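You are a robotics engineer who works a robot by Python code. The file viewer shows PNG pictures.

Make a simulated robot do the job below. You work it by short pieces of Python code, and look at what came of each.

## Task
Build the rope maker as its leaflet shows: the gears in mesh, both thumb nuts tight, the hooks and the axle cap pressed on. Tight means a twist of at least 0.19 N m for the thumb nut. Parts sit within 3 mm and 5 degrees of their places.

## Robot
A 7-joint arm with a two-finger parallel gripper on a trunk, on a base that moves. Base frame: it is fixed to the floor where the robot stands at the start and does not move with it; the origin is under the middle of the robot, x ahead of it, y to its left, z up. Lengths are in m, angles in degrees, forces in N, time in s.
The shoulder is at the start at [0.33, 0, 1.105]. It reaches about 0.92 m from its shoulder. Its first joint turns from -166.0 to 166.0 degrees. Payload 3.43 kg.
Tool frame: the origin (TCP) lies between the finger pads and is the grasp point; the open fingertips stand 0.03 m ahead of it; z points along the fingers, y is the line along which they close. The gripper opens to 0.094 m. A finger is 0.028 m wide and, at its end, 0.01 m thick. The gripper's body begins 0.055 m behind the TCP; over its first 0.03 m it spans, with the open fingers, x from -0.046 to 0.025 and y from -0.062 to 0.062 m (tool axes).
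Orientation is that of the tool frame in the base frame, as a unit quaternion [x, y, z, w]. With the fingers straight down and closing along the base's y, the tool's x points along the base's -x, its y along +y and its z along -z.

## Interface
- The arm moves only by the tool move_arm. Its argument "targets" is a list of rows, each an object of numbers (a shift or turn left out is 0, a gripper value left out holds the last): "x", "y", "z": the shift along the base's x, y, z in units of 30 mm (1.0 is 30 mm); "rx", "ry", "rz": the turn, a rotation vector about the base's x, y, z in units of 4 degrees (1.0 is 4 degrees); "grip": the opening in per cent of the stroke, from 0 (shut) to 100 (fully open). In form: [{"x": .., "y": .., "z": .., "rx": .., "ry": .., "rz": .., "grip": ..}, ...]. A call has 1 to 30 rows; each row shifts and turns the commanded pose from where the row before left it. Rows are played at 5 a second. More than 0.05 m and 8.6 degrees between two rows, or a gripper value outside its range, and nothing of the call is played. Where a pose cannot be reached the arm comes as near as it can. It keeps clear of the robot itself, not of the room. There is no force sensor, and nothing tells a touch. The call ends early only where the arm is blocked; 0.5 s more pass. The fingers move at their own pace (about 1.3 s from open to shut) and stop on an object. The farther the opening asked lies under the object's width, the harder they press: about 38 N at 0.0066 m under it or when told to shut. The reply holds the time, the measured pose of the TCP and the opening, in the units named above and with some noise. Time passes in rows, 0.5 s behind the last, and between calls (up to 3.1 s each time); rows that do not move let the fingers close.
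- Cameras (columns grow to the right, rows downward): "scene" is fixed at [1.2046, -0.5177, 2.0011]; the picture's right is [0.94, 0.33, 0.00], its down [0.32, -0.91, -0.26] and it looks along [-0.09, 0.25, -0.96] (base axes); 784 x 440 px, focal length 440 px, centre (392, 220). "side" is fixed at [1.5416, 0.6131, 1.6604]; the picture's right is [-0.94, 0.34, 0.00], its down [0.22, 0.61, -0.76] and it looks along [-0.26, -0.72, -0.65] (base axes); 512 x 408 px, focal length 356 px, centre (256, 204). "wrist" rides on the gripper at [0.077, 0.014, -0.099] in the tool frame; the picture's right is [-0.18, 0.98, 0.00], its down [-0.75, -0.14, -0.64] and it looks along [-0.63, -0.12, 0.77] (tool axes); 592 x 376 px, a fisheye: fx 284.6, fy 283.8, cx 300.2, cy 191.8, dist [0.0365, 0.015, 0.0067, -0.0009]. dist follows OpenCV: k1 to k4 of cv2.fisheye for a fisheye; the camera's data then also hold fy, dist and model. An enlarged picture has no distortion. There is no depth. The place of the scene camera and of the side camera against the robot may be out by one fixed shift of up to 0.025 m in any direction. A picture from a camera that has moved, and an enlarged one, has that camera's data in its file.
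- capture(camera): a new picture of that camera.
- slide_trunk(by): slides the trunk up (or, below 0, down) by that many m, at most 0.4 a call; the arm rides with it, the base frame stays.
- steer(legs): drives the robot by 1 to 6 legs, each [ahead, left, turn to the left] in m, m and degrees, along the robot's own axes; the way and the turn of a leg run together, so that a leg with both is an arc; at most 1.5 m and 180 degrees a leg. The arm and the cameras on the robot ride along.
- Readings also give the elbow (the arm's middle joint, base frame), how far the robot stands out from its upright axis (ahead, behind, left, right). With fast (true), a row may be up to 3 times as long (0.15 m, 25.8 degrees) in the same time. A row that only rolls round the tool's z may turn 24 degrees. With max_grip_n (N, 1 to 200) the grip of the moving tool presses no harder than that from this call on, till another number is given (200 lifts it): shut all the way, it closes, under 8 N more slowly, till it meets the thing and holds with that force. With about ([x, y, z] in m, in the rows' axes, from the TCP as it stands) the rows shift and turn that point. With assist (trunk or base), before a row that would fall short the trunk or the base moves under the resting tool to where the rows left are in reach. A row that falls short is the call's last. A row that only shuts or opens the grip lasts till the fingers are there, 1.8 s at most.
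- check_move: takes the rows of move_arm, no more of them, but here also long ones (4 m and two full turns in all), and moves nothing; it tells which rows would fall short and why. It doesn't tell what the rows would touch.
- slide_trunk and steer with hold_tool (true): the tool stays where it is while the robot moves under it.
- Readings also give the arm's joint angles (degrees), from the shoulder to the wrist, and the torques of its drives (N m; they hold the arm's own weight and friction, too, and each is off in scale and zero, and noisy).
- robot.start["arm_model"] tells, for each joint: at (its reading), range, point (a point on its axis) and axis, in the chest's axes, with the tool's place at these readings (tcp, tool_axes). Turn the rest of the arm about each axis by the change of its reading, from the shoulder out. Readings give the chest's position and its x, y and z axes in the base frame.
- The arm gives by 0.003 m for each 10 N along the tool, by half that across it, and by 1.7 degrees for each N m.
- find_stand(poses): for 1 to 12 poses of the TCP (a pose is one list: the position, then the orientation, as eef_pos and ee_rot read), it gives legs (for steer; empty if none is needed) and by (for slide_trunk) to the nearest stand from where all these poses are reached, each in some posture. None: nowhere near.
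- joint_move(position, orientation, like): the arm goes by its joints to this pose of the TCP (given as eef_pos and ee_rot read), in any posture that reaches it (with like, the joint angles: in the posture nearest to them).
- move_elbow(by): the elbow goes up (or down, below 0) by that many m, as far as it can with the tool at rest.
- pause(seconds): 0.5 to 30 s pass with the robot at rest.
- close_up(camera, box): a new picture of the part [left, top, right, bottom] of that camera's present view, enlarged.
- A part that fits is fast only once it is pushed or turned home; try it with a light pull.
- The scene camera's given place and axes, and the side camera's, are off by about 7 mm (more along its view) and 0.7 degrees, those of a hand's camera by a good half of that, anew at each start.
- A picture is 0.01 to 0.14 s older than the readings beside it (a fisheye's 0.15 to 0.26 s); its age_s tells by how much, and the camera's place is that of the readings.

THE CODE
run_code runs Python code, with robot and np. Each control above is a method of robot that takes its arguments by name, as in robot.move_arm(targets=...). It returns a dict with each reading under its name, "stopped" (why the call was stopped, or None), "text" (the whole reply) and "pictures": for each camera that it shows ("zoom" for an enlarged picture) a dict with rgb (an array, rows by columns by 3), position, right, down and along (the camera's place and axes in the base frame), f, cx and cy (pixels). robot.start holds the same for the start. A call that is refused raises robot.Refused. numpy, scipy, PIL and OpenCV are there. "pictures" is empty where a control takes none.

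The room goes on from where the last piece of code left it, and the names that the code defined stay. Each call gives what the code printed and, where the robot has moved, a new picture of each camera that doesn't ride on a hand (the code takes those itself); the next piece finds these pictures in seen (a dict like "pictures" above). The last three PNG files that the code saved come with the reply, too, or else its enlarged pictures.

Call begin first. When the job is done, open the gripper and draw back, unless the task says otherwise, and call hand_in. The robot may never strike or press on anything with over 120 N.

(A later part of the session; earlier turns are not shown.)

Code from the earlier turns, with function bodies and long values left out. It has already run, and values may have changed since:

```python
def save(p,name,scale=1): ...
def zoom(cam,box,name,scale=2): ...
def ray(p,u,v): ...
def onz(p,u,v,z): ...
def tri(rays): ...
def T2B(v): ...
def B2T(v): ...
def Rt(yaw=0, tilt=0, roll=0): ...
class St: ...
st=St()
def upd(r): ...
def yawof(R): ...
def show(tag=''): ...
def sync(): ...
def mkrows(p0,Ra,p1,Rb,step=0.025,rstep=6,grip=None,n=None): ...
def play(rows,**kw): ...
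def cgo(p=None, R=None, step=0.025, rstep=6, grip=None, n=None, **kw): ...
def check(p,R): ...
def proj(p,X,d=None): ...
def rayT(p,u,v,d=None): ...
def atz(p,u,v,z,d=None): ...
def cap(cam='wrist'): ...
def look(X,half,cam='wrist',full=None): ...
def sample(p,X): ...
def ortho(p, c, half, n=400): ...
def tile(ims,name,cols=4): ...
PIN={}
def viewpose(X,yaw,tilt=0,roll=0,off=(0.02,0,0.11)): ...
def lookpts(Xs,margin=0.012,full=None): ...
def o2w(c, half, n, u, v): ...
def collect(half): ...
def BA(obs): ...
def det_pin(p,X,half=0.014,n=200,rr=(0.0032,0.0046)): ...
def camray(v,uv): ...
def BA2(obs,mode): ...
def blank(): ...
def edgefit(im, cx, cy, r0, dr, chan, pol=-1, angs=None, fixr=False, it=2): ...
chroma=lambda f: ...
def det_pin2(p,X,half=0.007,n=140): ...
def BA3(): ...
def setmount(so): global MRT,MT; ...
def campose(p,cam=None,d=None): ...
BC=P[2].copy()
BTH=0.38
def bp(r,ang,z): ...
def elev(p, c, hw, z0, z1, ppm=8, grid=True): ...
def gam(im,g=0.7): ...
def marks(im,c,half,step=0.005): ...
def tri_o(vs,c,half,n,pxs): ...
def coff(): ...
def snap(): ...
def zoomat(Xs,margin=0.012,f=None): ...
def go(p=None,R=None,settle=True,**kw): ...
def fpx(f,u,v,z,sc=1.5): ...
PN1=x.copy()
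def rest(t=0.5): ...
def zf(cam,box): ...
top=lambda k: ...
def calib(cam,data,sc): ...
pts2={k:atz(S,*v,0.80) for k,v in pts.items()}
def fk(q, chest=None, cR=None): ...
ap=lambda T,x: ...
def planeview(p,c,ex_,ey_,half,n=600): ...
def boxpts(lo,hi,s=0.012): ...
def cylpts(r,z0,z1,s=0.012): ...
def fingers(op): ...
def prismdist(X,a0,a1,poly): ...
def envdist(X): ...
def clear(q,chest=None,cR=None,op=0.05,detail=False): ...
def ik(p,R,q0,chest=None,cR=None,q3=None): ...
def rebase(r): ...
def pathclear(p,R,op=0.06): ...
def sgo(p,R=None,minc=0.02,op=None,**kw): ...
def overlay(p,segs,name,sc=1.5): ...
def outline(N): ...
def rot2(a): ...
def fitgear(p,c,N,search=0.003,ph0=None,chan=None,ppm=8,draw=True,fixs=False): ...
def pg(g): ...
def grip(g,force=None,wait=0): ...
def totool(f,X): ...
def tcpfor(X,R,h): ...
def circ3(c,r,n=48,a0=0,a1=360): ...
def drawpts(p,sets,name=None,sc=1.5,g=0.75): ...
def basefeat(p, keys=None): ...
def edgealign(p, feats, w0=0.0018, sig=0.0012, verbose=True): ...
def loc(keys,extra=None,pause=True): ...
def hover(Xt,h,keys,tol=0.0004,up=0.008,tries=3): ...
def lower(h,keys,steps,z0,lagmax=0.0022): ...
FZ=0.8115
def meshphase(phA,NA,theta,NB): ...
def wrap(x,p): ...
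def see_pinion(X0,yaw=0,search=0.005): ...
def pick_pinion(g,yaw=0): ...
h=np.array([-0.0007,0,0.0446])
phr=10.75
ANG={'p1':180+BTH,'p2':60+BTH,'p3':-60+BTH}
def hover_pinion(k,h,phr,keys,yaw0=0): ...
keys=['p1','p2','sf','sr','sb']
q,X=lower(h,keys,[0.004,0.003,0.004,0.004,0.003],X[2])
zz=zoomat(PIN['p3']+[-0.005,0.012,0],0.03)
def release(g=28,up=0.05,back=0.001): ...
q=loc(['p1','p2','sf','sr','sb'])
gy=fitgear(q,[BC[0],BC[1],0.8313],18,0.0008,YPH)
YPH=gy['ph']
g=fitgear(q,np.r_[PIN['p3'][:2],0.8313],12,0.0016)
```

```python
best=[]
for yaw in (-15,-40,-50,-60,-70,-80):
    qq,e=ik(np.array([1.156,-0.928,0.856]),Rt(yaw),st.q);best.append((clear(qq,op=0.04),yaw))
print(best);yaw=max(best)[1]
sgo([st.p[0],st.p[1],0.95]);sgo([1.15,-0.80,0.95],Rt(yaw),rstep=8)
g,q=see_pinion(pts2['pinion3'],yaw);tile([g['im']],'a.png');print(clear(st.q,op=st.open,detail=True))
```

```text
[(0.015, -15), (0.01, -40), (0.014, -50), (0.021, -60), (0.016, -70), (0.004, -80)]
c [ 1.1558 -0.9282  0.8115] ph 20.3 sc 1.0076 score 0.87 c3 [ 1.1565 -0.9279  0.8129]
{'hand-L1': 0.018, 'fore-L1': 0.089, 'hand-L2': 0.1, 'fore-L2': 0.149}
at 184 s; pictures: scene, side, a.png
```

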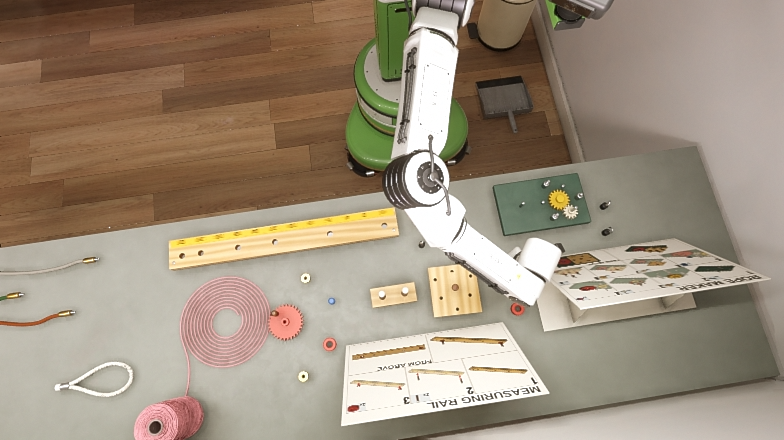

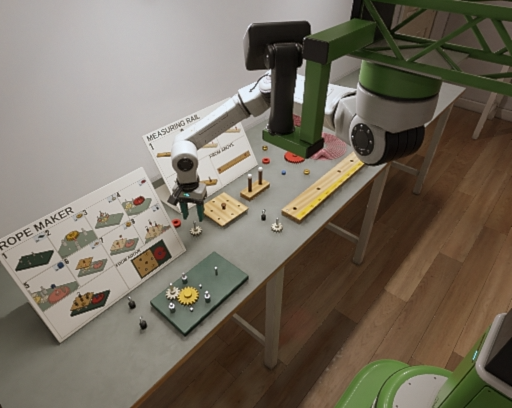

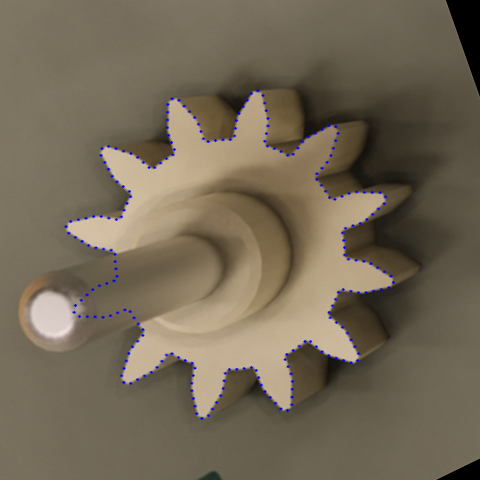

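```python
def pick_pinion(g,yaw=0,minc=0.015):
    c=g['c'];R=Rt(yaw)
    sgo([c[0],c[1],0.8565],R,step=0.012,grip=30,minc=minc);f=rest();q=zoomat([c[0],c[1],0.818],0.03);g=fitgear(q,c,12,0.0016,g['ph']);pg(g);h0=totool(f,g['c']);print('before closing',h0*1000)
    grip(0,25,2);f=rest();q=zoomat([c[0],c[1],0.818],0.03);g=fitgear(q,g['c'],12,0.0016,g['ph']);pg(g);h=totool(f,g['c']);print('closed',h*1000,st.open,f['tp'])
    ph=(g['ph']-yawof(f['tR']))%30
    cgo(st.cp+[0,0,0.03],step=0.01);f=rest();X=f['tp']+f['tR']@h;q2=zoomat(X+[0,0,0.006],0.03)
    Pp,_=outline(12);O=np.c_[Pp*1.01@rot2(ph+yawof(f['tR'])).T+X[:2],np.full(len(Pp),X[2])]
    return np.array([(h[0]+h0[0])/2,0,(h[2]+h0[2])/2]),ph,drawpts(q2,[(O,(255,0,0))],None,1)
h,phr,im=pick_pinion(g,yaw);print(h,phr);tile([im],'a.png')
sgo([1.15,-0.80,0.95],minc=0.012)
keys=['p1','sf','sr','sb']
q,X=hover_pinion('p2',h,phr,keys)
drawpts(q,[(q['X'],(255,0,0))],'b.png',1.0)
```

```text
c [ 1.1559 -0.928   0.8115] ph 20.3 sc 1.0114 score 0.62 c3 [ 1.1568 -0.9277  0.8131]
before closing [ 0.327  -0.3322 44.6649]
c [ 1.1556 -0.9285  0.8115] ph 20.4 sc 1.0149 score 0.41 c3 [ 1.1568 -0.9281  0.8136]
closed [-0.1004 -0.0697 44.6925] 0.0068 [ 1.1559 -0.9285  0.8562]
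[0.0001 0.     0.0447] 20.29477651013366
phB 5.098375841706542 yaw 14.803599331572883
model shift mm [-0.35 -0.03  0.76] {'p1': 0.49, 'sf': 0.54, 'sr': 0.47, 'sb': 0.48}
part at [ 1.3755 -0.6922  0.8469] err mm [-0.87  0.01  0.63] tilt [-0.09  0.04 -0.08]
model shift mm [-0.68 -0.37  0.13] {'p1': 0.51, 'sf': 0.54, 'sr': 0.48, 'sb': 0.42}
part at [ 1.3749 -0.6918  0.8474] err mm [-0.22 -0.41  0.05] tilt [-0.08  0.09 -0.12]
at 199 s; pictures: scene, side, a.png, b.png
```

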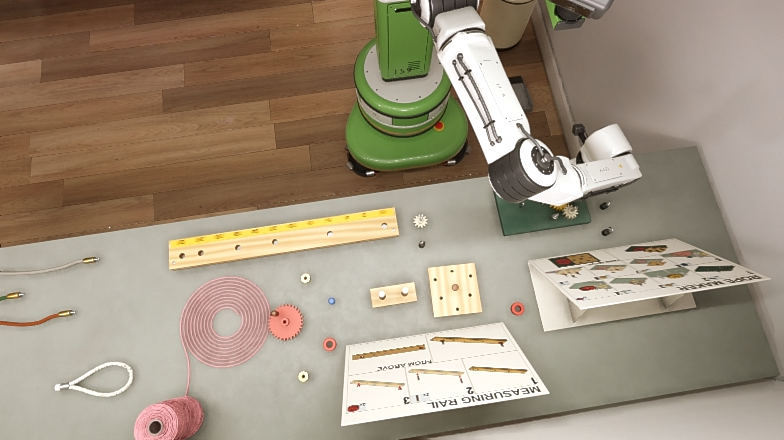

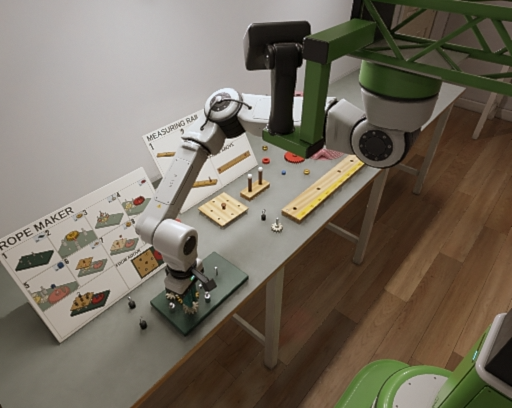

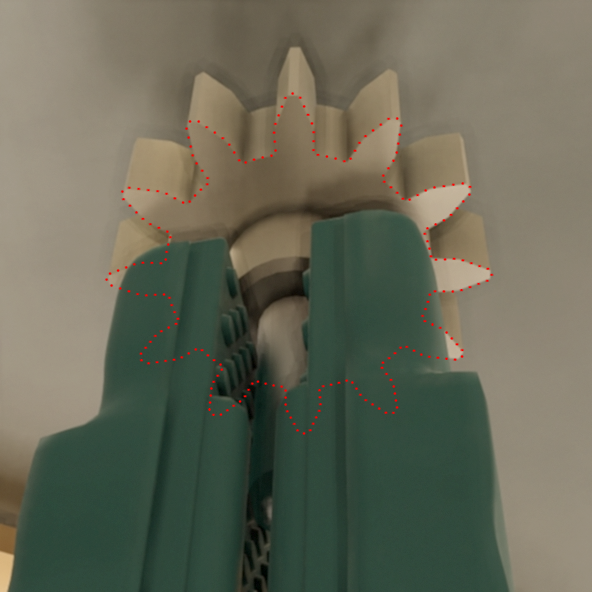

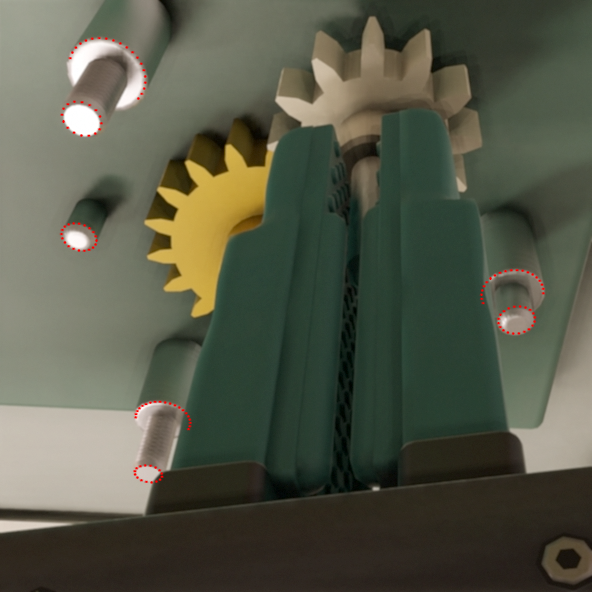

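```python
q,X=lower(h,keys,[0.004,0.003,0.004,0.004,0.0025],X[2])
if X[2]<0.8325:
    release()
    Pp,R=viewpose(PIN['c'],0,0,0,(0.045,0,0.10));sgo(Pp,R,grip=45)
    q=loc(['p1','sf','sr','sb']);gy=fitgear(q,[BC[0],BC[1],0.8313],18,0.0008,YPH);pg(gy);YPH=gy['ph']
    for k in ('p2','p3'):
        g=fitgear(q,np.r_[PIN[k][:2],0.8313],12,0.0016);pg(g);print(g['c']-PIN[k],meshphase(YPH,18,ANG[k],12))
    save(q,'a.png')
    sgo([st.p[0],st.p[1],0.95]);g,q=see_pinion(PN1,0);tile([g['im']],'b.png')
```

```text
model shift mm [0.12 0.09 1.  ] {'p1': 0.5, 'sf': 0.54, 'sr': 0.49, 'sb': 0.38}
want z 0.8434 part [ 1.3746 -0.6922  0.8429] lag -0.5 tilt [-0.04  0.11 -0.09] [-0.7  19.42  9.12  1.5   0.67 -0.09  0.23]
model shift mm [-0.49 -0.37  1.46] {'p1': 0.49, 'sf': 0.53, 'sr': 0.47, 'sb': 0.38}
want z 0.8404 part [ 1.3745 -0.6919  0.8394] lag -1.0 tilt [-0.02  0.05 -0.07] [-0.42 19.19  8.6   2.37  0.7  -0.04  0.22]
model shift mm [-0.03  1.04  0.13] {'p1': 0.5, 'sf': 0.53, 'sr': 0.49, 'sb': 0.4}
want z 0.8364 part [ 1.3742 -0.6925  0.8357] lag -0.7 tilt [-0.07  0.04 -0.1 ] [-0.68 18.99  8.96  1.88  0.64 -0.09  0.23]
model shift mm [0.65 0.01 1.02] {'p1': 0.51, 'sf': 0.55, 'sr': 0.44, 'sb': 0.19}
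want z 0.8324 part [ 1.3744 -0.692   0.8316] lag -0.9 tilt [-0.06  0.07 -0.09] [-0.98 19.53  8.21  1.95  0.7  -0.05  0.24]
model shift mm [-0.39 -0.8   0.58] {'p1': 0.5, 'sf': 0.54, 'sr': 0.45, 'sb': 0.22}
want z 0.8299 part [ 1.3745 -0.6924  0.8308] lag 0.8 tilt [-0.09  0.08 -0.05] [-0.63 18.67  8.22  1.78  0.39 -0.18  0.23]
model shift mm [-0.43  0.1   0.67] {'p1': 0.38, 'sf': 0.55, 'sr': 0.37, 'sb': 0.72}
c [ 1.3524 -0.7318  0.8313] ph 7.2 sc 1.0086 score 0.99 c3 [ 1.3526 -0.7315  0.833 ]
c [ 1.3744 -0.6925  0.8313] ph 5.1 sc 1.0119 score 0.54 c3 [ 1.3744 -0.6925  0.8336]
[-0.0003 -0.0003  0.0015] 5.153396201166345
c [ 1.375  -0.7703  0.8313] ph 5.3 sc 1.0172 score 0.89 c3 [ 1.375  -0.769   0.8346]
[-0.0002 -0.0002  0.0015] 5.153396201166359
c [ 0.9583 -0.7321  0.8115] ph 3.2 sc 1.0050 score 0.88 c3 [ 0.9584 -0.7317  0.8124]
at 215 s; pictures: scene, side, a.png, b.png
```

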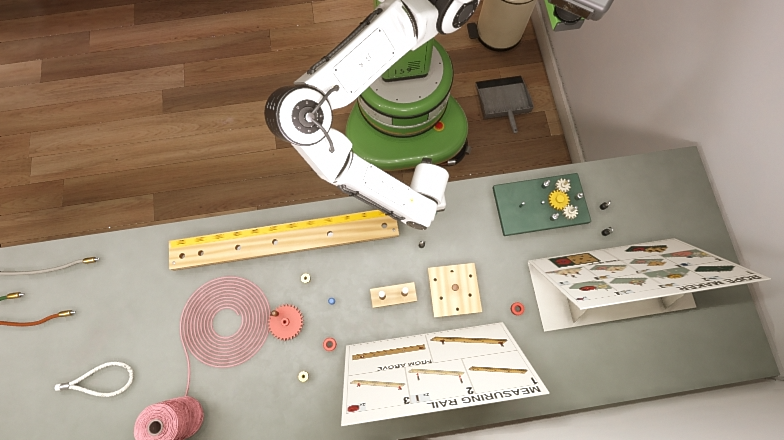

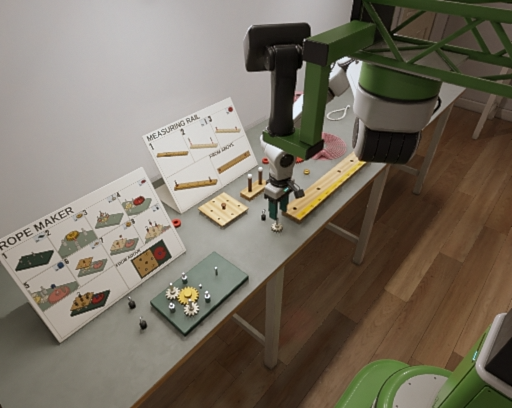

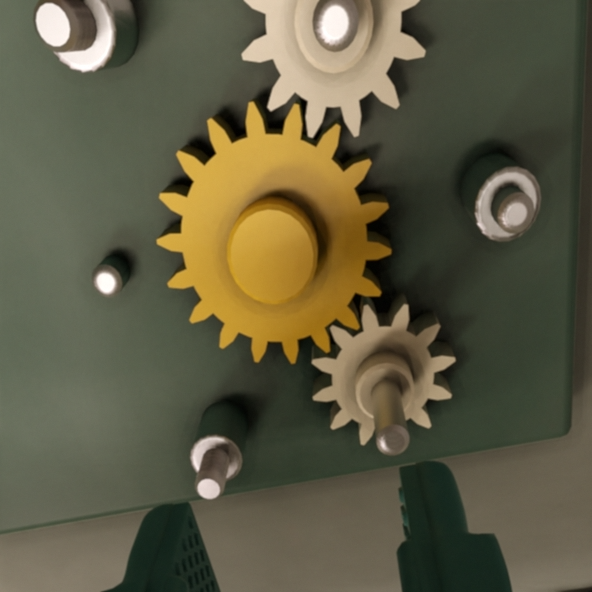

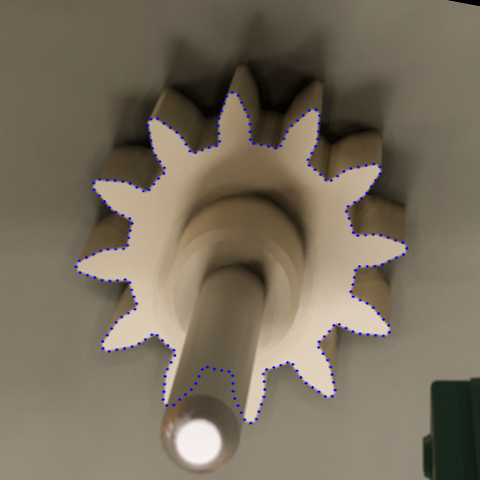

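```python
h,phr,im=pick_pinion(g,0);print(h,phr)
keys=['ax','sf','sr']
q,X=hover_pinion('p1',h,phr,keys,yaw0=-30)
tile([im,drawpts(q,[(q['X'],(255,0,0))],None,1.0)],'a.png')
```

```text
c [ 0.9585 -0.7321  0.8115] ph 3.2 sc 1.0127 score 0.66 c3 [ 0.9587 -0.731   0.8133]
before closing [-0.246  -0.214  44.6225]
c [ 0.9589 -0.7314  0.8115] ph 3.7 sc 1.0052 score 0.45 c3 [ 0.959  -0.7309  0.8122]
closed [ 0.254   0.1619 44.7008] 0.0069 [ 0.9589 -0.7314  0.8562]
[0.     0.     0.0447] 3.759950838919299
phB 5.153396201166345 yaw -28.60655463775295
model shift mm [-0.7  -1.29  0.21] {'ax': 0.6, 'sf': 0.56, 'sr': 0.49}
part at [ 1.3082 -0.7303  0.8469] err mm [-0.75 -1.34  0.57] tilt [-0.13  0.05 -0.01]
model shift mm [-0.55 -0.87  0.3 ] {'ax': 0.6, 'sf': 0.51, 'sr': 0.5}
part at [ 1.3072 -0.7322  0.8466] err mm [0.25 0.58 0.92] tilt [-0.13  0.01  0.02]
model shift mm [-0.07 -0.81  0.31] {'ax': 0.59, 'sf': 0.54, 'sr': 0.49}
part at [ 1.3075 -0.7321  0.8465] err mm [-0.08  0.51  1.  ] tilt [-0.13  0.    0.02]
at 231 s; pictures: scene, side, a.png
```

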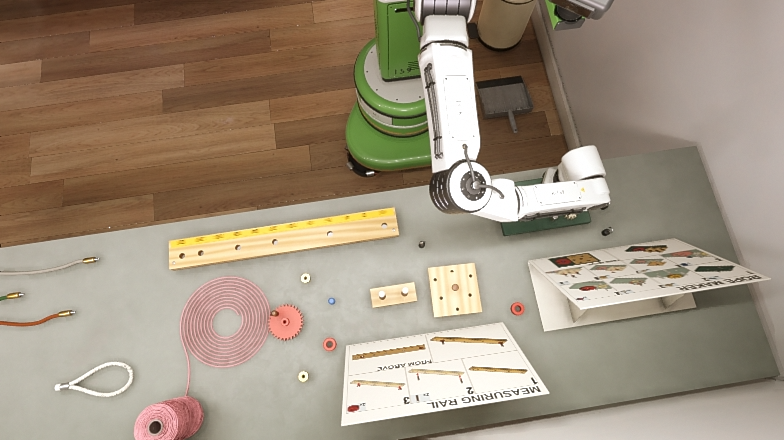

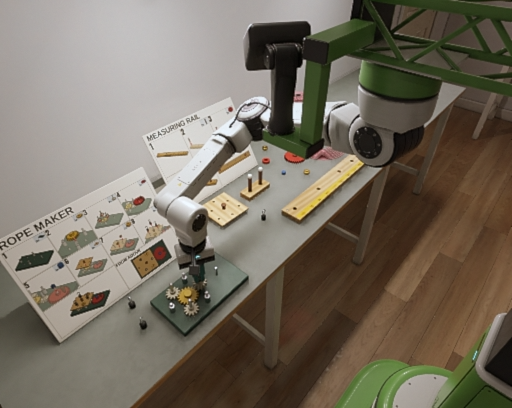

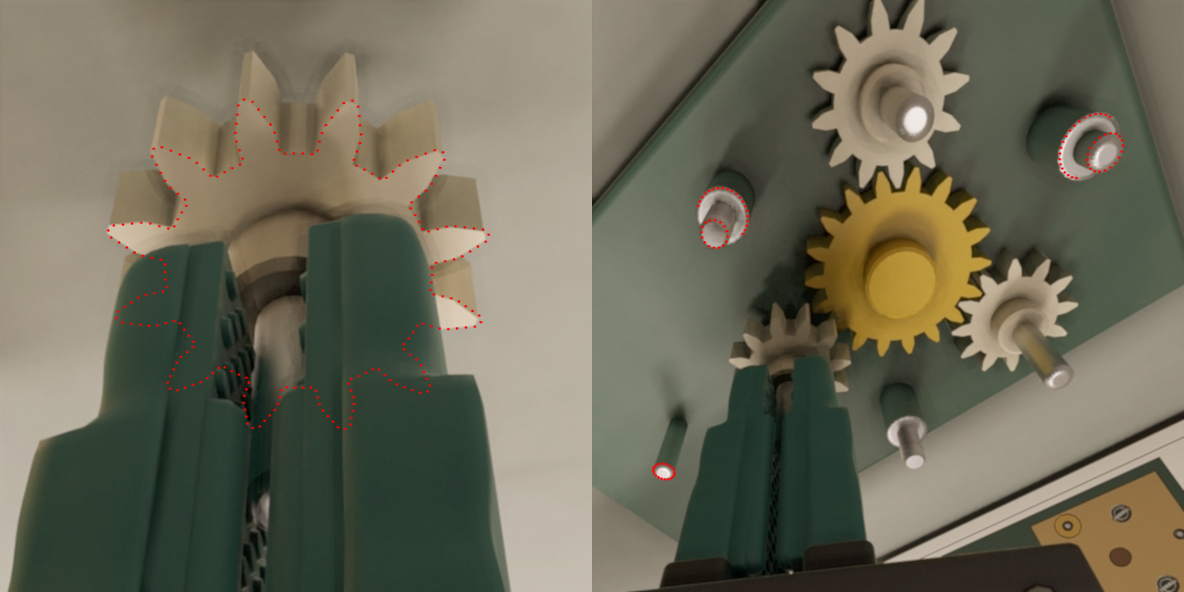

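```python
keys=['ax','sf','sr','sb']
q,X=lower(h,keys,[0.0035,0.003,0.004,0.004,0.0025],X[2])
if X[2]<0.8325:
    release()
    Pp,R=viewpose(PIN['c']-[0.02,0,0],0,0,0,(0.03,0,0.12));sgo(Pp,R,grip=45)
    q=loc(['ax','sf','sr','sb'],extra=[PIN['p2']+[0,0.015,0]]);gy=fitgear(q,[BC[0],BC[1],0.8313],18,0.0008,YPH);pg(gy);YPH=gy['ph'];PH={}
    for k in ('p1','p2','p3'):
        g=fitgear(q,np.r_[PIN[k][:2],0.8313],12,0.0016);pg(g);print(g['c']-PIN[k],meshphase(YPH,18,ANG[k],12));PH[k]=g['ph']
    save(q,'a.png',1.3)
zr=zf('scene',[240,260,350,390]);tile([marks(ortho(zr,[0.61,-0.96,0.8115],0.16,800),None,0.16,0.02)],'b.png')
```

```text
model shift mm [-0.12 -0.52  0.27] {'ax': 0.59, 'sf': 0.51, 'sr': 0.5, 'sb': 0.65}
want z 0.8430 part [ 1.3079 -0.7316  0.843 ] lag -0.0 tilt [-0.1   0.01  0.06] [-0.77 17.81  8.89  3.57  0.76 -0.11  0.21]
model shift mm [0.42 0.27 0.48] {'ax': 0.56, 'sf': 0.5, 'sr': 0.51, 'sb': 0.65}
want z 0.8400 part [ 1.3077 -0.7322  0.8413] lag 1.3 tilt [-0.12  0.15  0.11] [-1.   17.6   9.34  3.51  0.59 -0.29  0.22]
model shift mm [-0.34 -0.58  0.07] {'ax': 0.59, 'sf': 0.42, 'sr': 0.5, 'sb': 0.64}
want z 0.8360 part [ 1.3076 -0.7318  0.8367] lag 0.7 tilt [-0.24  0.06  0.04] [-0.84 17.1   9.64  3.52  0.68 -0.22  0.24]
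model shift mm [-0.03 -0.25  0.07] {'ax': 0.59, 'sf': 0.36, 'sr': 0.51, 'sb': 0.62}
want z 0.8320 part [ 1.3076 -0.7317  0.8329] lag 0.9 tilt [-0.12  0.1   0.06] [-1.09 16.45  9.51  3.47  0.76 -0.2   0.2 ]
model shift mm [-0.33  0.02  0.08] {'ax': 0.6, 'sf': 0.34, 'sr': 0.51, 'sb': 0.62}
want z 0.8295 part [ 1.3076 -0.7319  0.8312] lag 1.7 tilt [-0.2   0.08  0.02] [-1.1  17.21  8.33  3.06  0.52 -0.26  0.25]
model shift mm [-0.06  0.11 -0.04] {'ax': 0.45, 'sf': 0.65, 'sr': 0.49, 'sb': 0.69}
c [ 1.3525 -0.7317  0.8313] ph 7.0 sc 1.0157 score 0.96 c3 [ 1.3525 -0.7309  0.8347]
c [ 1.3077 -0.7316  0.8313] ph 4.8 sc 1.0207 score 0.88 c3 [ 1.3086 -0.7306  0.8357]
[ 0.0002 -0.      0.0015] 5.454783783186713
c [ 1.3746 -0.6924  0.8313] ph 4.9 sc 1.0215 score 0.98 c3 [ 1.3742 -0.6921  0.8359]
[-0.     -0.0002  0.0015] 5.454783783186713
c [ 1.3751 -0.7705  0.8313] ph 5.2 sc 1.0261 score 0.88 c3 [ 1.3745 -0.7681  0.8369]
[-0.0001 -0.0003  0.0015] 5.4547837831866985
at 242 s; pictures: scene, side, a.png, b.png
```

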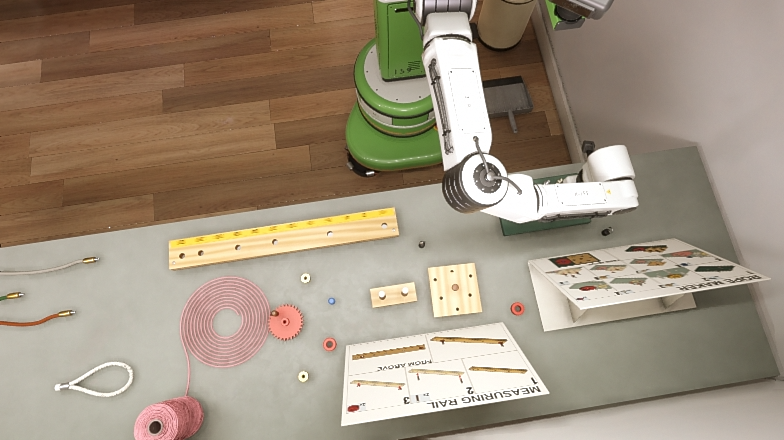

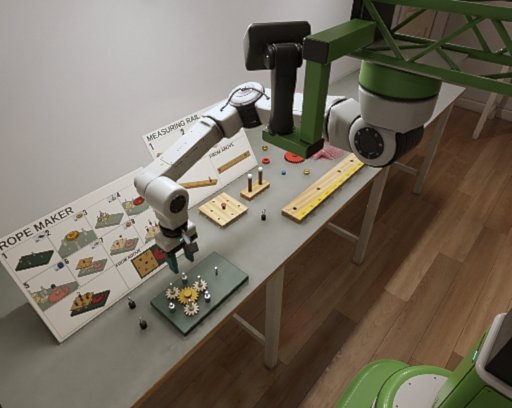

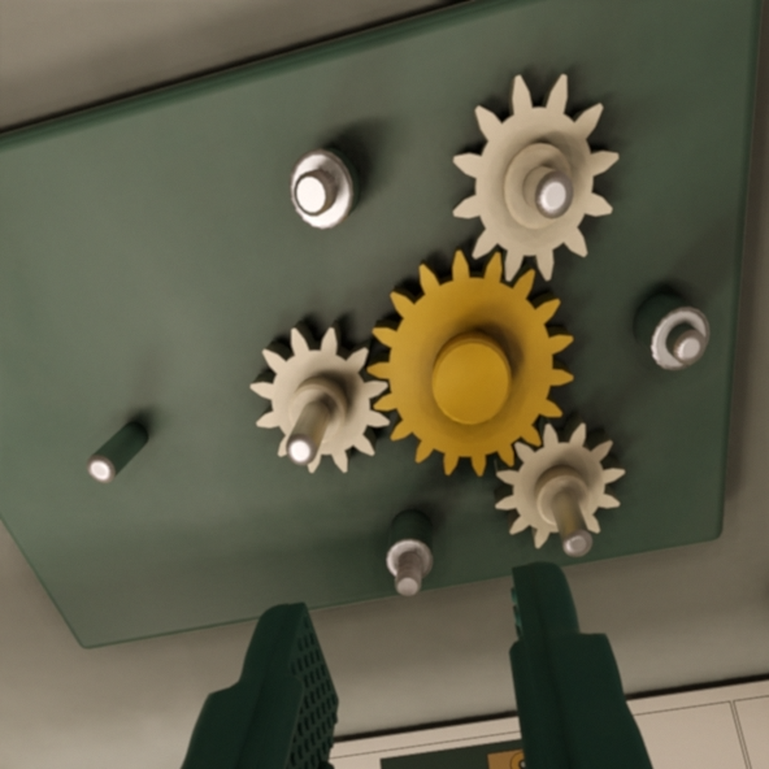

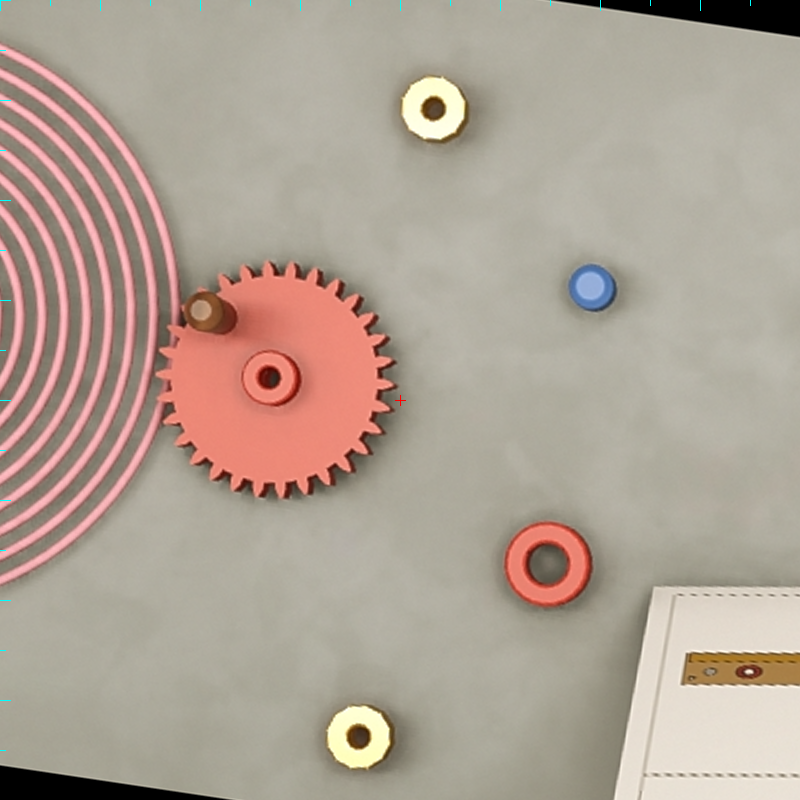

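```python
sgo([1.25,-0.72,1.0],Rt(0))
robot.slide_trunk(by=-0.04)
rebase(robot.steer(legs=[[0.13,-0.15,0]]))
RG=np.array([0.560,-0.952,FZ])
sgo([0.95,-0.88,1.0],Rt(-45),rstep=8);sgo([0.62,-0.90,1.0],Rt(-110),rstep=8);show()
sgo([0.555,-0.945,0.93],Rt(-135),rstep=8);f=rest();show();print(clear(st.q,op=st.open,detail=True))
q=zoomat(RG,0.06);g=fitgear(q,RG,30,0.004,chan=lambda f:2*np.log(f[...,0]+12)-np.log(f[...,1]+12)*1.0,ppm=6);pg(g);tile([g['im'],q['rgb']],'a.png')
```

```text
t 247.0 p [ 1.1013 -0.8495  0.9595] yaw -0.24 z-ax [-0.0017 -0.001  -1.    ] open 0.0425 q [  18.6   88.7 -107.2  114.7  -98.7   75.1  -82.5] stopped None
chest [ 0.8768 -0.5548  1.2766] elbow [ 0.791  -0.9184  1.2564] [-0.471, 0.139] [0.8774, 0.2194, -61.9]
 t 252.7 p [ 0.6188 -0.9017  0.9989] yaw -109.97 z-ax [ 0.0033  0.0073 -1.    ] open 0.0425 q [  87.2   96.7 -107.6  104.1  -87.3   71.6  -54.9] stopped None
 t 254.7 p [ 0.5543 -0.9449  0.9295] yaw -135.03 z-ax [ 0.0032 -0.0024 -1.    ] open 0.0425 q [  82.    88.9 -111.6   84.4  -88.8   68.2  -42.8] stopped None
{'hand-L2': 0.136, 'fore-L2': 0.235, 'hand-wall': 0.245, 'fore-wall': 0.31}
c [ 0.5598 -0.9538  0.8115] ph 9.5 sc 1.0046 score 0.83 c3 [ 0.56   -0.9541  0.8125]
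at 255 s; pictures: scene, side, a.png
```

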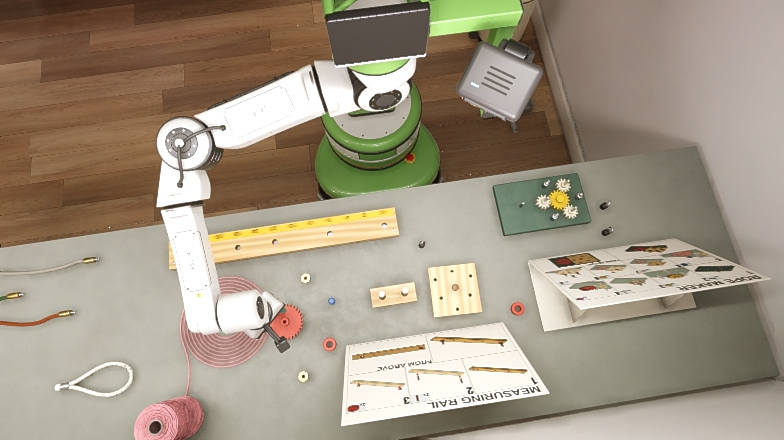

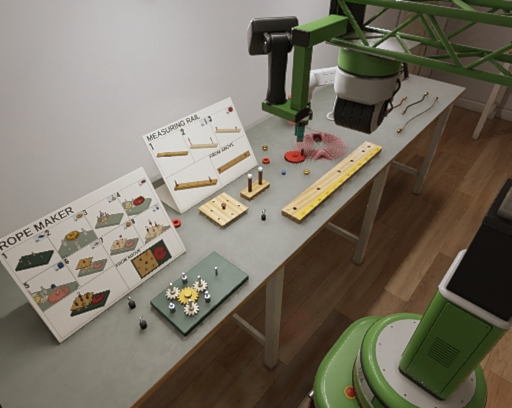

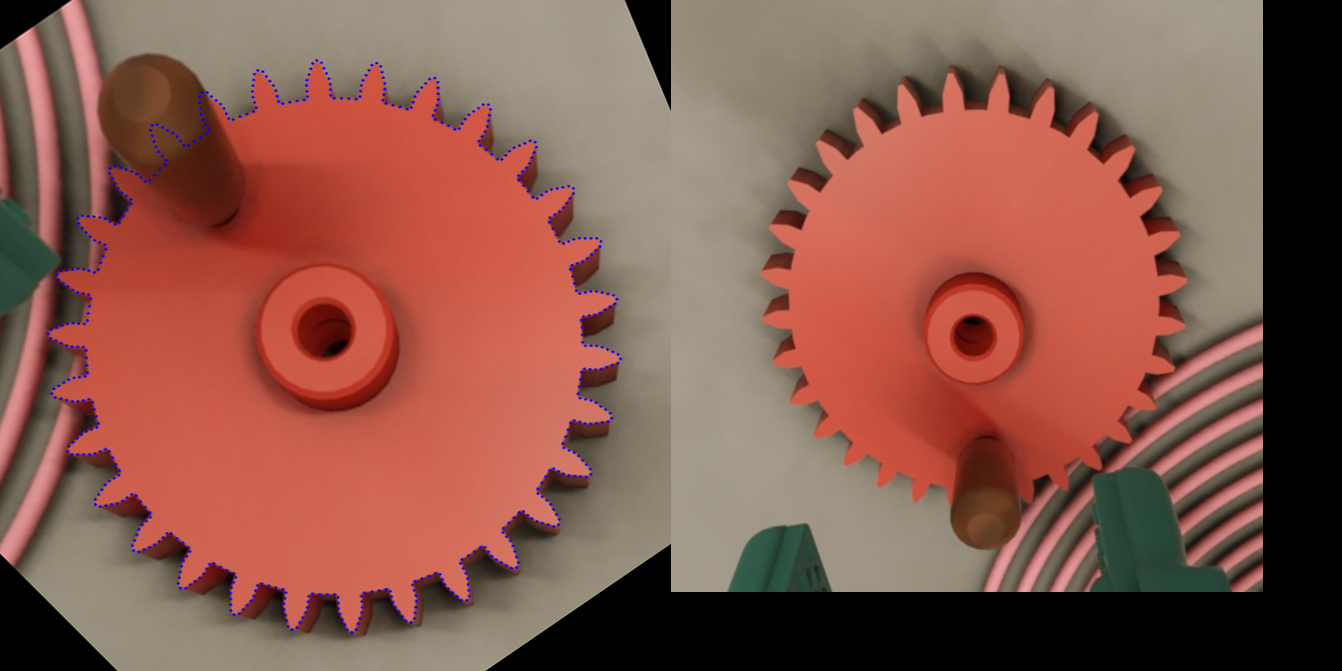

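```python
redch=lambda f:2*np.log(f[...,0]+12)-np.log(f[...,1]+12)
RG=g['c'].copy();R=Rt(-140.5)
sgo([RG[0],RG[1],0.88],R,grip=42);f=rest();q=zoomat(RG,0.055);g=fitgear(q,RG,30,0.0016,9.5,redch,6);pg(g);RG=g['c'].copy()
e1=elev(q,RG,0.03,0.795,0.87,7)
sgo([RG[0],RG[1],0.8432],R,step=0.01);f=rest();q=zoomat(RG,0.055);g=fitgear(q,RG,30,0.0016,9.5,redch,6);pg(g);h0=totool(f,g['c']);print(h0*1000,f['tp'])
tile([e1,q['rgb']],'a.png')
```

```text
c [ 0.5596 -0.9532  0.8115] ph 9.5 sc 1.0032 score 0.62 c3 [ 0.5597 -0.9534  0.812 ]
c [ 0.5605 -0.9539  0.8115] ph 9.5 sc 0.9993 score 0.54 c3 [ 0.5605 -0.9538  0.8114]
[ 0.4334 -0.5549 30.9158] [ 0.5597 -0.954   0.8424]
at 258 s; pictures: scene, side, a.png
```

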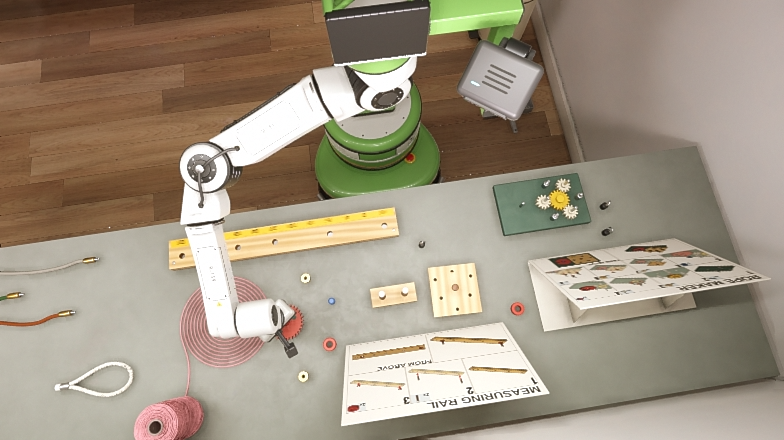

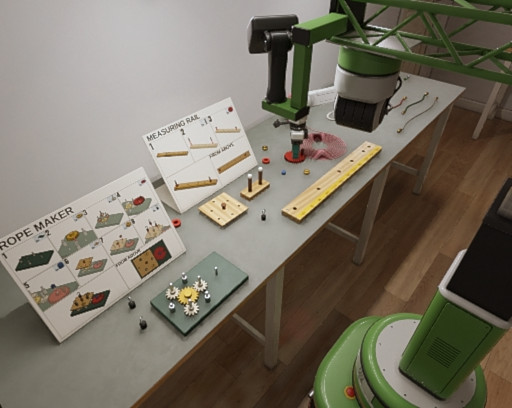

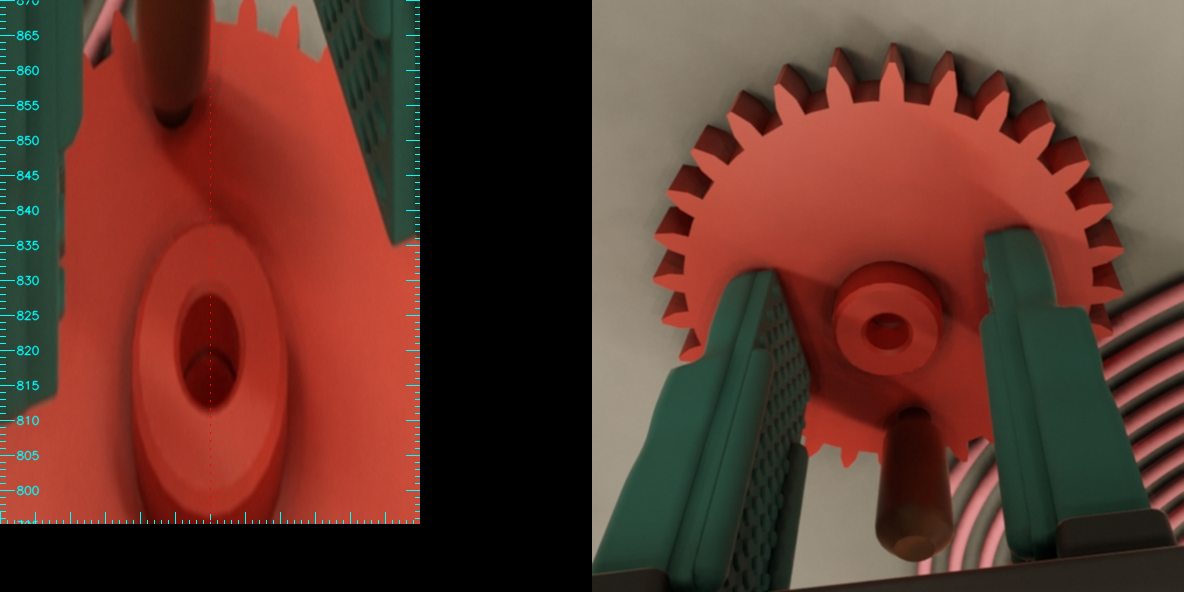

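```python
grip(0,35,2);f=rest();q=zoomat(RG,0.055);g=fitgear(q,RG,30,0.0016,9.5,redch,6);pg(g);h=totool(f,g['c']);print(h*1000,st.open,f['tp']);phr=(g['ph']-yawof(f['tR']))%12
cgo(st.cp+[0,0,0.008],step=0.003);cgo(st.cp+[0,0,0.04],step=0.01);f=rest();X=f['tp']+f['tR']@h;q=zoomat(X,0.055);g=fitgear(q,X,30,0.0016,g['ph'],redch,6);pg(g);print(totool(f,g['c'])*1000,st.open,phr,(g['ph']-yawof(f['tR']))%12)
tile([g['im'],q['rgb']],'a.png')
```

```text
c [ 0.5601 -0.9543  0.8115] ph 9.3 sc 1.0003 score 0.55 c3 [ 0.5601 -0.9543  0.8115]
[ 0.3507 -0.0725 30.6373] 0.0213 [ 0.5596 -0.9542  0.8421]
c [ 0.5592 -0.9539  0.8608] ph 9.2 sc 1.0000 score 0.50 c3 [ 0.5592 -0.9539  0.8608]
[ 0.457  -0.0502 30.6373] 0.0213 5.43808958131001 5.398971998540844
at 263 s; pictures: scene, side, a.png
```

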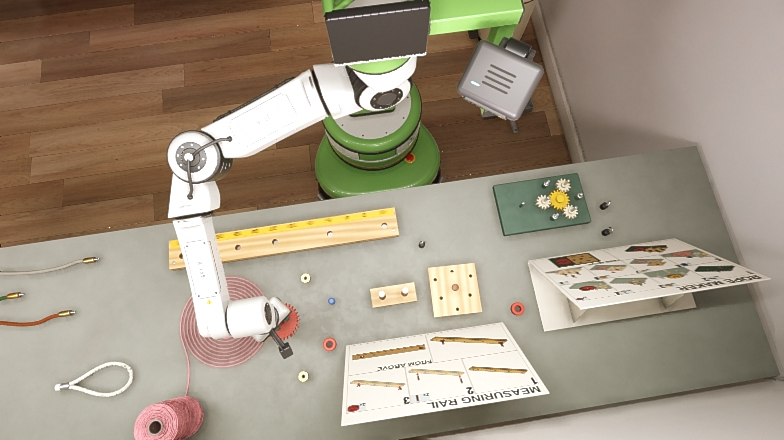

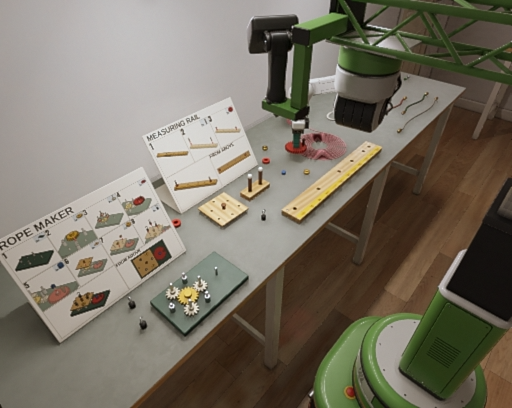

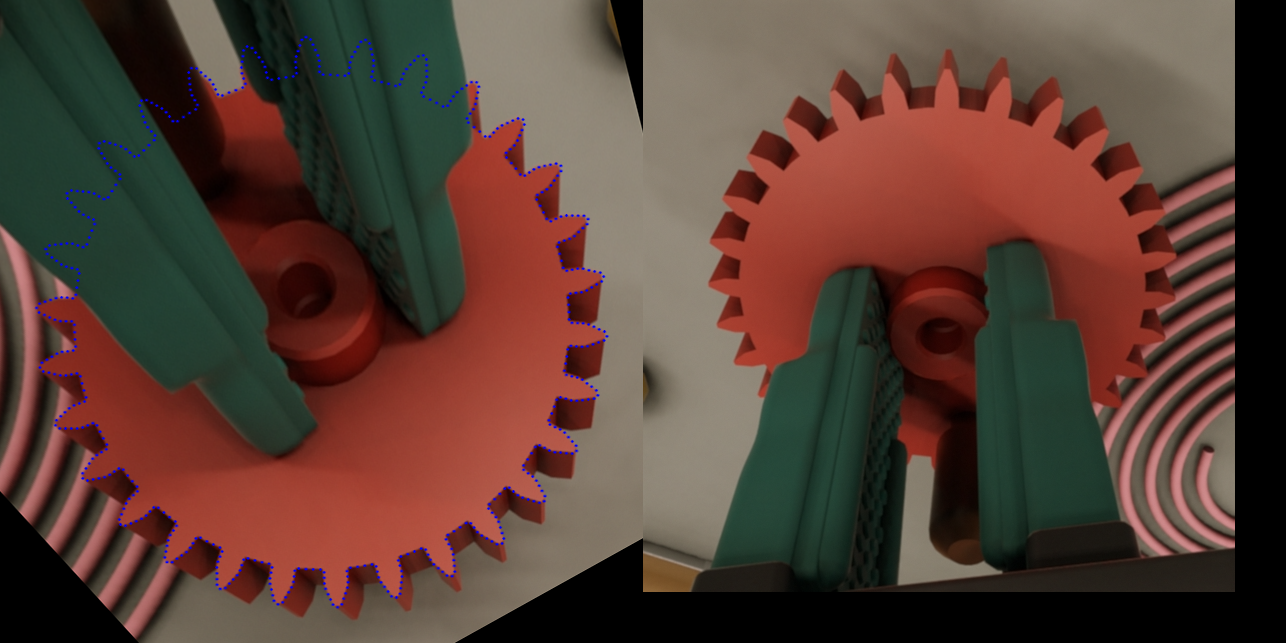

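```python
h=np.array([0.0004,0,0.0307]);phr=5.4
phB=meshphase(PH['p1'],12,180+BTH,30);yaw=-89+wrap(phB-phr+89,12);print(phB,yaw,'handle at',yaw+269.4);R=Rt(yaw)
sgo([0.58,-0.92,0.98]);sgo([0.95,-0.86,0.98],Rt(-110));sgo(tcpfor([PIN['ax'][0],PIN['ax'][1],0.93],R,h),R);rest()
sgo(tcpfor([PIN['ax'][0],PIN['ax'][1],0.868],R,h),R,step=0.012);f=rest();show();save(f,'a.png',1.5)
P1F=np.r_[PIN['p1'][:2],0.8313]+[0.0001,-0.0001,0]
q=zoomat([P1F,f['tp']+f['tR']@h],0.03);g=fitgear(q,P1F,12,0.0024,PH['p1']);pg(g);print((g['c']-P1F)*1000);tile([g['im']],'b.png')
```

```text
4.6141884618569975 -84.78581153814301 handle at 184.61418846185697
 t 272.8 p [ 1.2445 -0.7325  0.8999] yaw -84.62 z-ax [-0.0004 -0.002  -1.    ] open 0.0213 q [  -9.8   77.4 -106.1  104.  -106.5   77.9   21.9] stopped None
c [ 1.3079 -0.7319  0.8313] ph 4.9 sc 1.0101 score 0.91 c3 [ 1.3081 -0.732   0.833 ]
[ 0.3522 -0.213   0.    ]
at 273 s; pictures: scene, side, a.png, b.png
```

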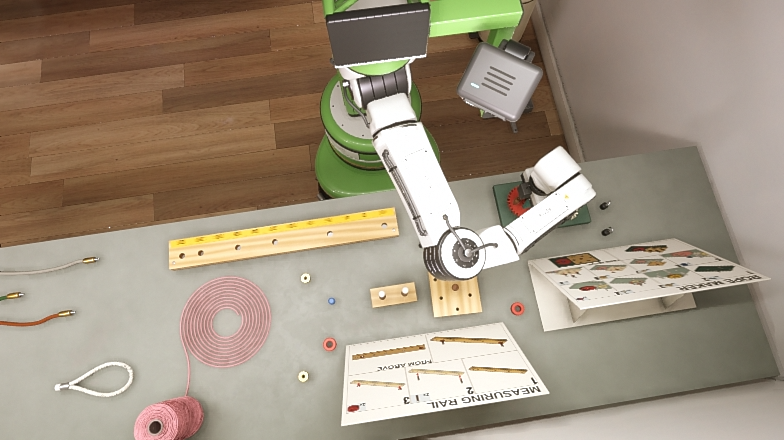

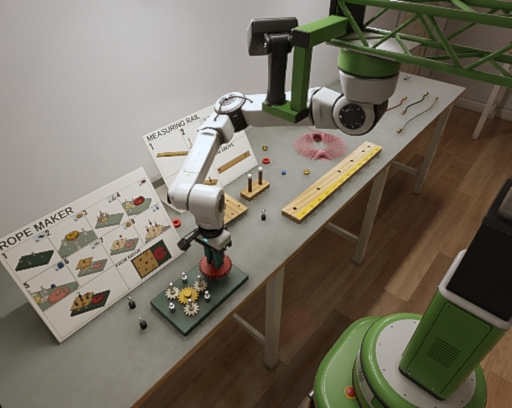

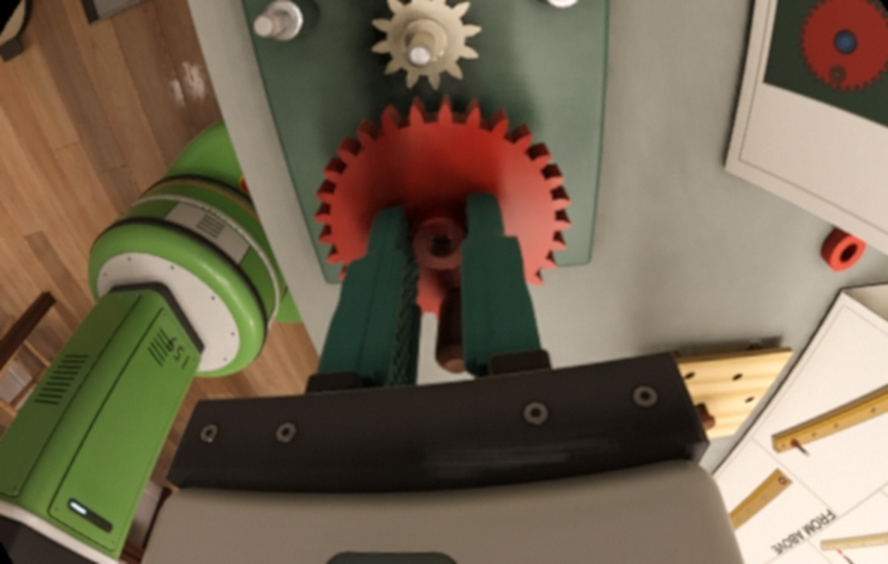

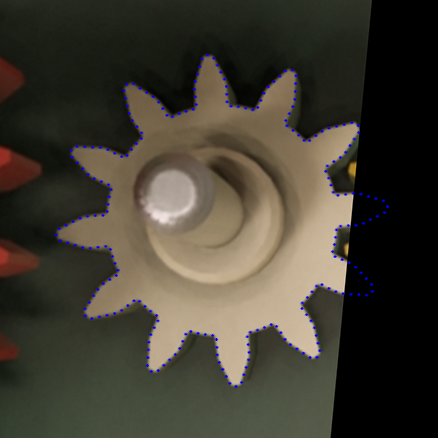

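```python
loc_base=loc
def loc_pin(keys=None,extra=None,pause=True):
    f=rest();q=zoomat([P1F-[0.012,0,0]],0.035);g=fitgear(q,P1F,12,0.0016,PH['p1']);t=g['c']-P1F;print('pinion shift',np.round(t*1000,2),'ph %.1f score %.2f'%(g['ph'],g['score']))
    for d in (q,f): d['o']=d['o']-t;d['tp']=d['tp']-t
    return q
loc=loc_pin
q,X=hover([PIN['ax'][0],PIN['ax'][1],0.868],h,None,tol=0.0004)
if np.hypot(*(X-PIN['ax'])[:2])<0.0008:
    q,X=lower(h,None,[0.004,0.003,0.004,0.006,0.006,0.004,0.004,0.004,0.003],0.868,0.0025)
save(q,'a.png')
loc=loc_base
```

```text
pinion shift [ 0.41 -0.22  0.  ] ph 4.8 score 0.92
part at [ 1.244  -0.7319  0.8684] err mm [ 0.48 -0.12 -0.45] tilt [-0.01  0.02  0.12]
pinion shift [0.07 0.03 0.  ] ph 5.0 score 0.93
part at [ 1.2449 -0.7319  0.8688] err mm [-0.51 -0.13 -0.76] tilt [-0.05  0.1   0.24]
pinion shift [0.34 0.09 0.  ] ph 4.9 score 0.92
part at [ 1.2444 -0.7319  0.8685] err mm [ 0.02 -0.09 -0.48] tilt [-0.05  0.1   0.23]
pinion shift [ 0.33 -0.13  0.  ] ph 5.0 score 0.93
want z 0.8640 part [ 1.2447 -0.7318  0.8644] lag 0.4 tilt [0.01 0.02 0.22] [-1.14 17.41  9.39  3.8   0.84 -0.14  0.16]
pinion shift [0.29 0.09 0.  ] ph 4.9 score 0.93
want z 0.8610 part [ 1.2449 -0.732   0.8615] lag 0.5 tilt [-0.04  0.09  0.15] [-0.95 17.15 10.02  3.65  0.66 -0.2   0.22]
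pinion shift [-0.08  0.1   0.  ] ph 4.9 score 0.94
want z 0.8570 part [ 1.2448 -0.7322  0.8572] lag 0.2 tilt [-0.07  0.09  0.17] [-1.15 17.94  9.82  3.5   0.76 -0.19  0.22]
pinion shift [0.83 1.09 0.  ] ph 4.9 score 0.93
want z 0.8510 part [ 1.2441 -0.7323  0.8507] lag -0.3 tilt [-0.05 -0.03  0.15] [-1.05 17.22  9.61  3.72  0.78  0.07  0.2 ]
pinion shift [-0.15  0.31  0.  ] ph 4.9 score 0.95
want z 0.8450 part [ 1.2443 -0.7324  0.8444] lag -0.6 tilt [-0.    0.05  0.2 ] [-0.63 17.22  9.55  3.55  0.77 -0.09  0.23]
pinion shift [ 0.19 -0.    0.  ] ph 4.8 score 0.95
want z 0.8410 part [ 1.2447 -0.7324  0.8417] lag 0.7 tilt [-0.01  0.03  0.11] [-0.55 16.92 10.    3.58  0.61 -0.06  0.21]
pinion shift [0.46 0.42 0.  ] ph 4.9 score 0.95
want z 0.8370 part [ 1.2448 -0.7324  0.837 ] lag -0.0 tilt [0.02 0.08 0.2 ] [-0.65 17.58 10.22  3.51  0.79 -0.13  0.21]
pinion shift [0.22 0.14 0.  ] ph 4.9 score 0.95
want z 0.8330 part [ 1.2448 -0.7319  0.8332] lag 0.2 tilt [-0.1   0.08  0.2 ] [-1.11 17.08 10.12  4.05  0.88 -0.42  0.23]
pinion shift [-0.19  0.01  0.  ] ph 4.9 score 0.95
want z 0.8300 part [ 1.245  -0.732   0.8321] lag 2.1 tilt [ 0.25 -0.08  0.22] [-1.36 16.21  8.54  3.62  0.58 -0.3   0.26]
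at 288 s; pictures: scene, side, a.png
```

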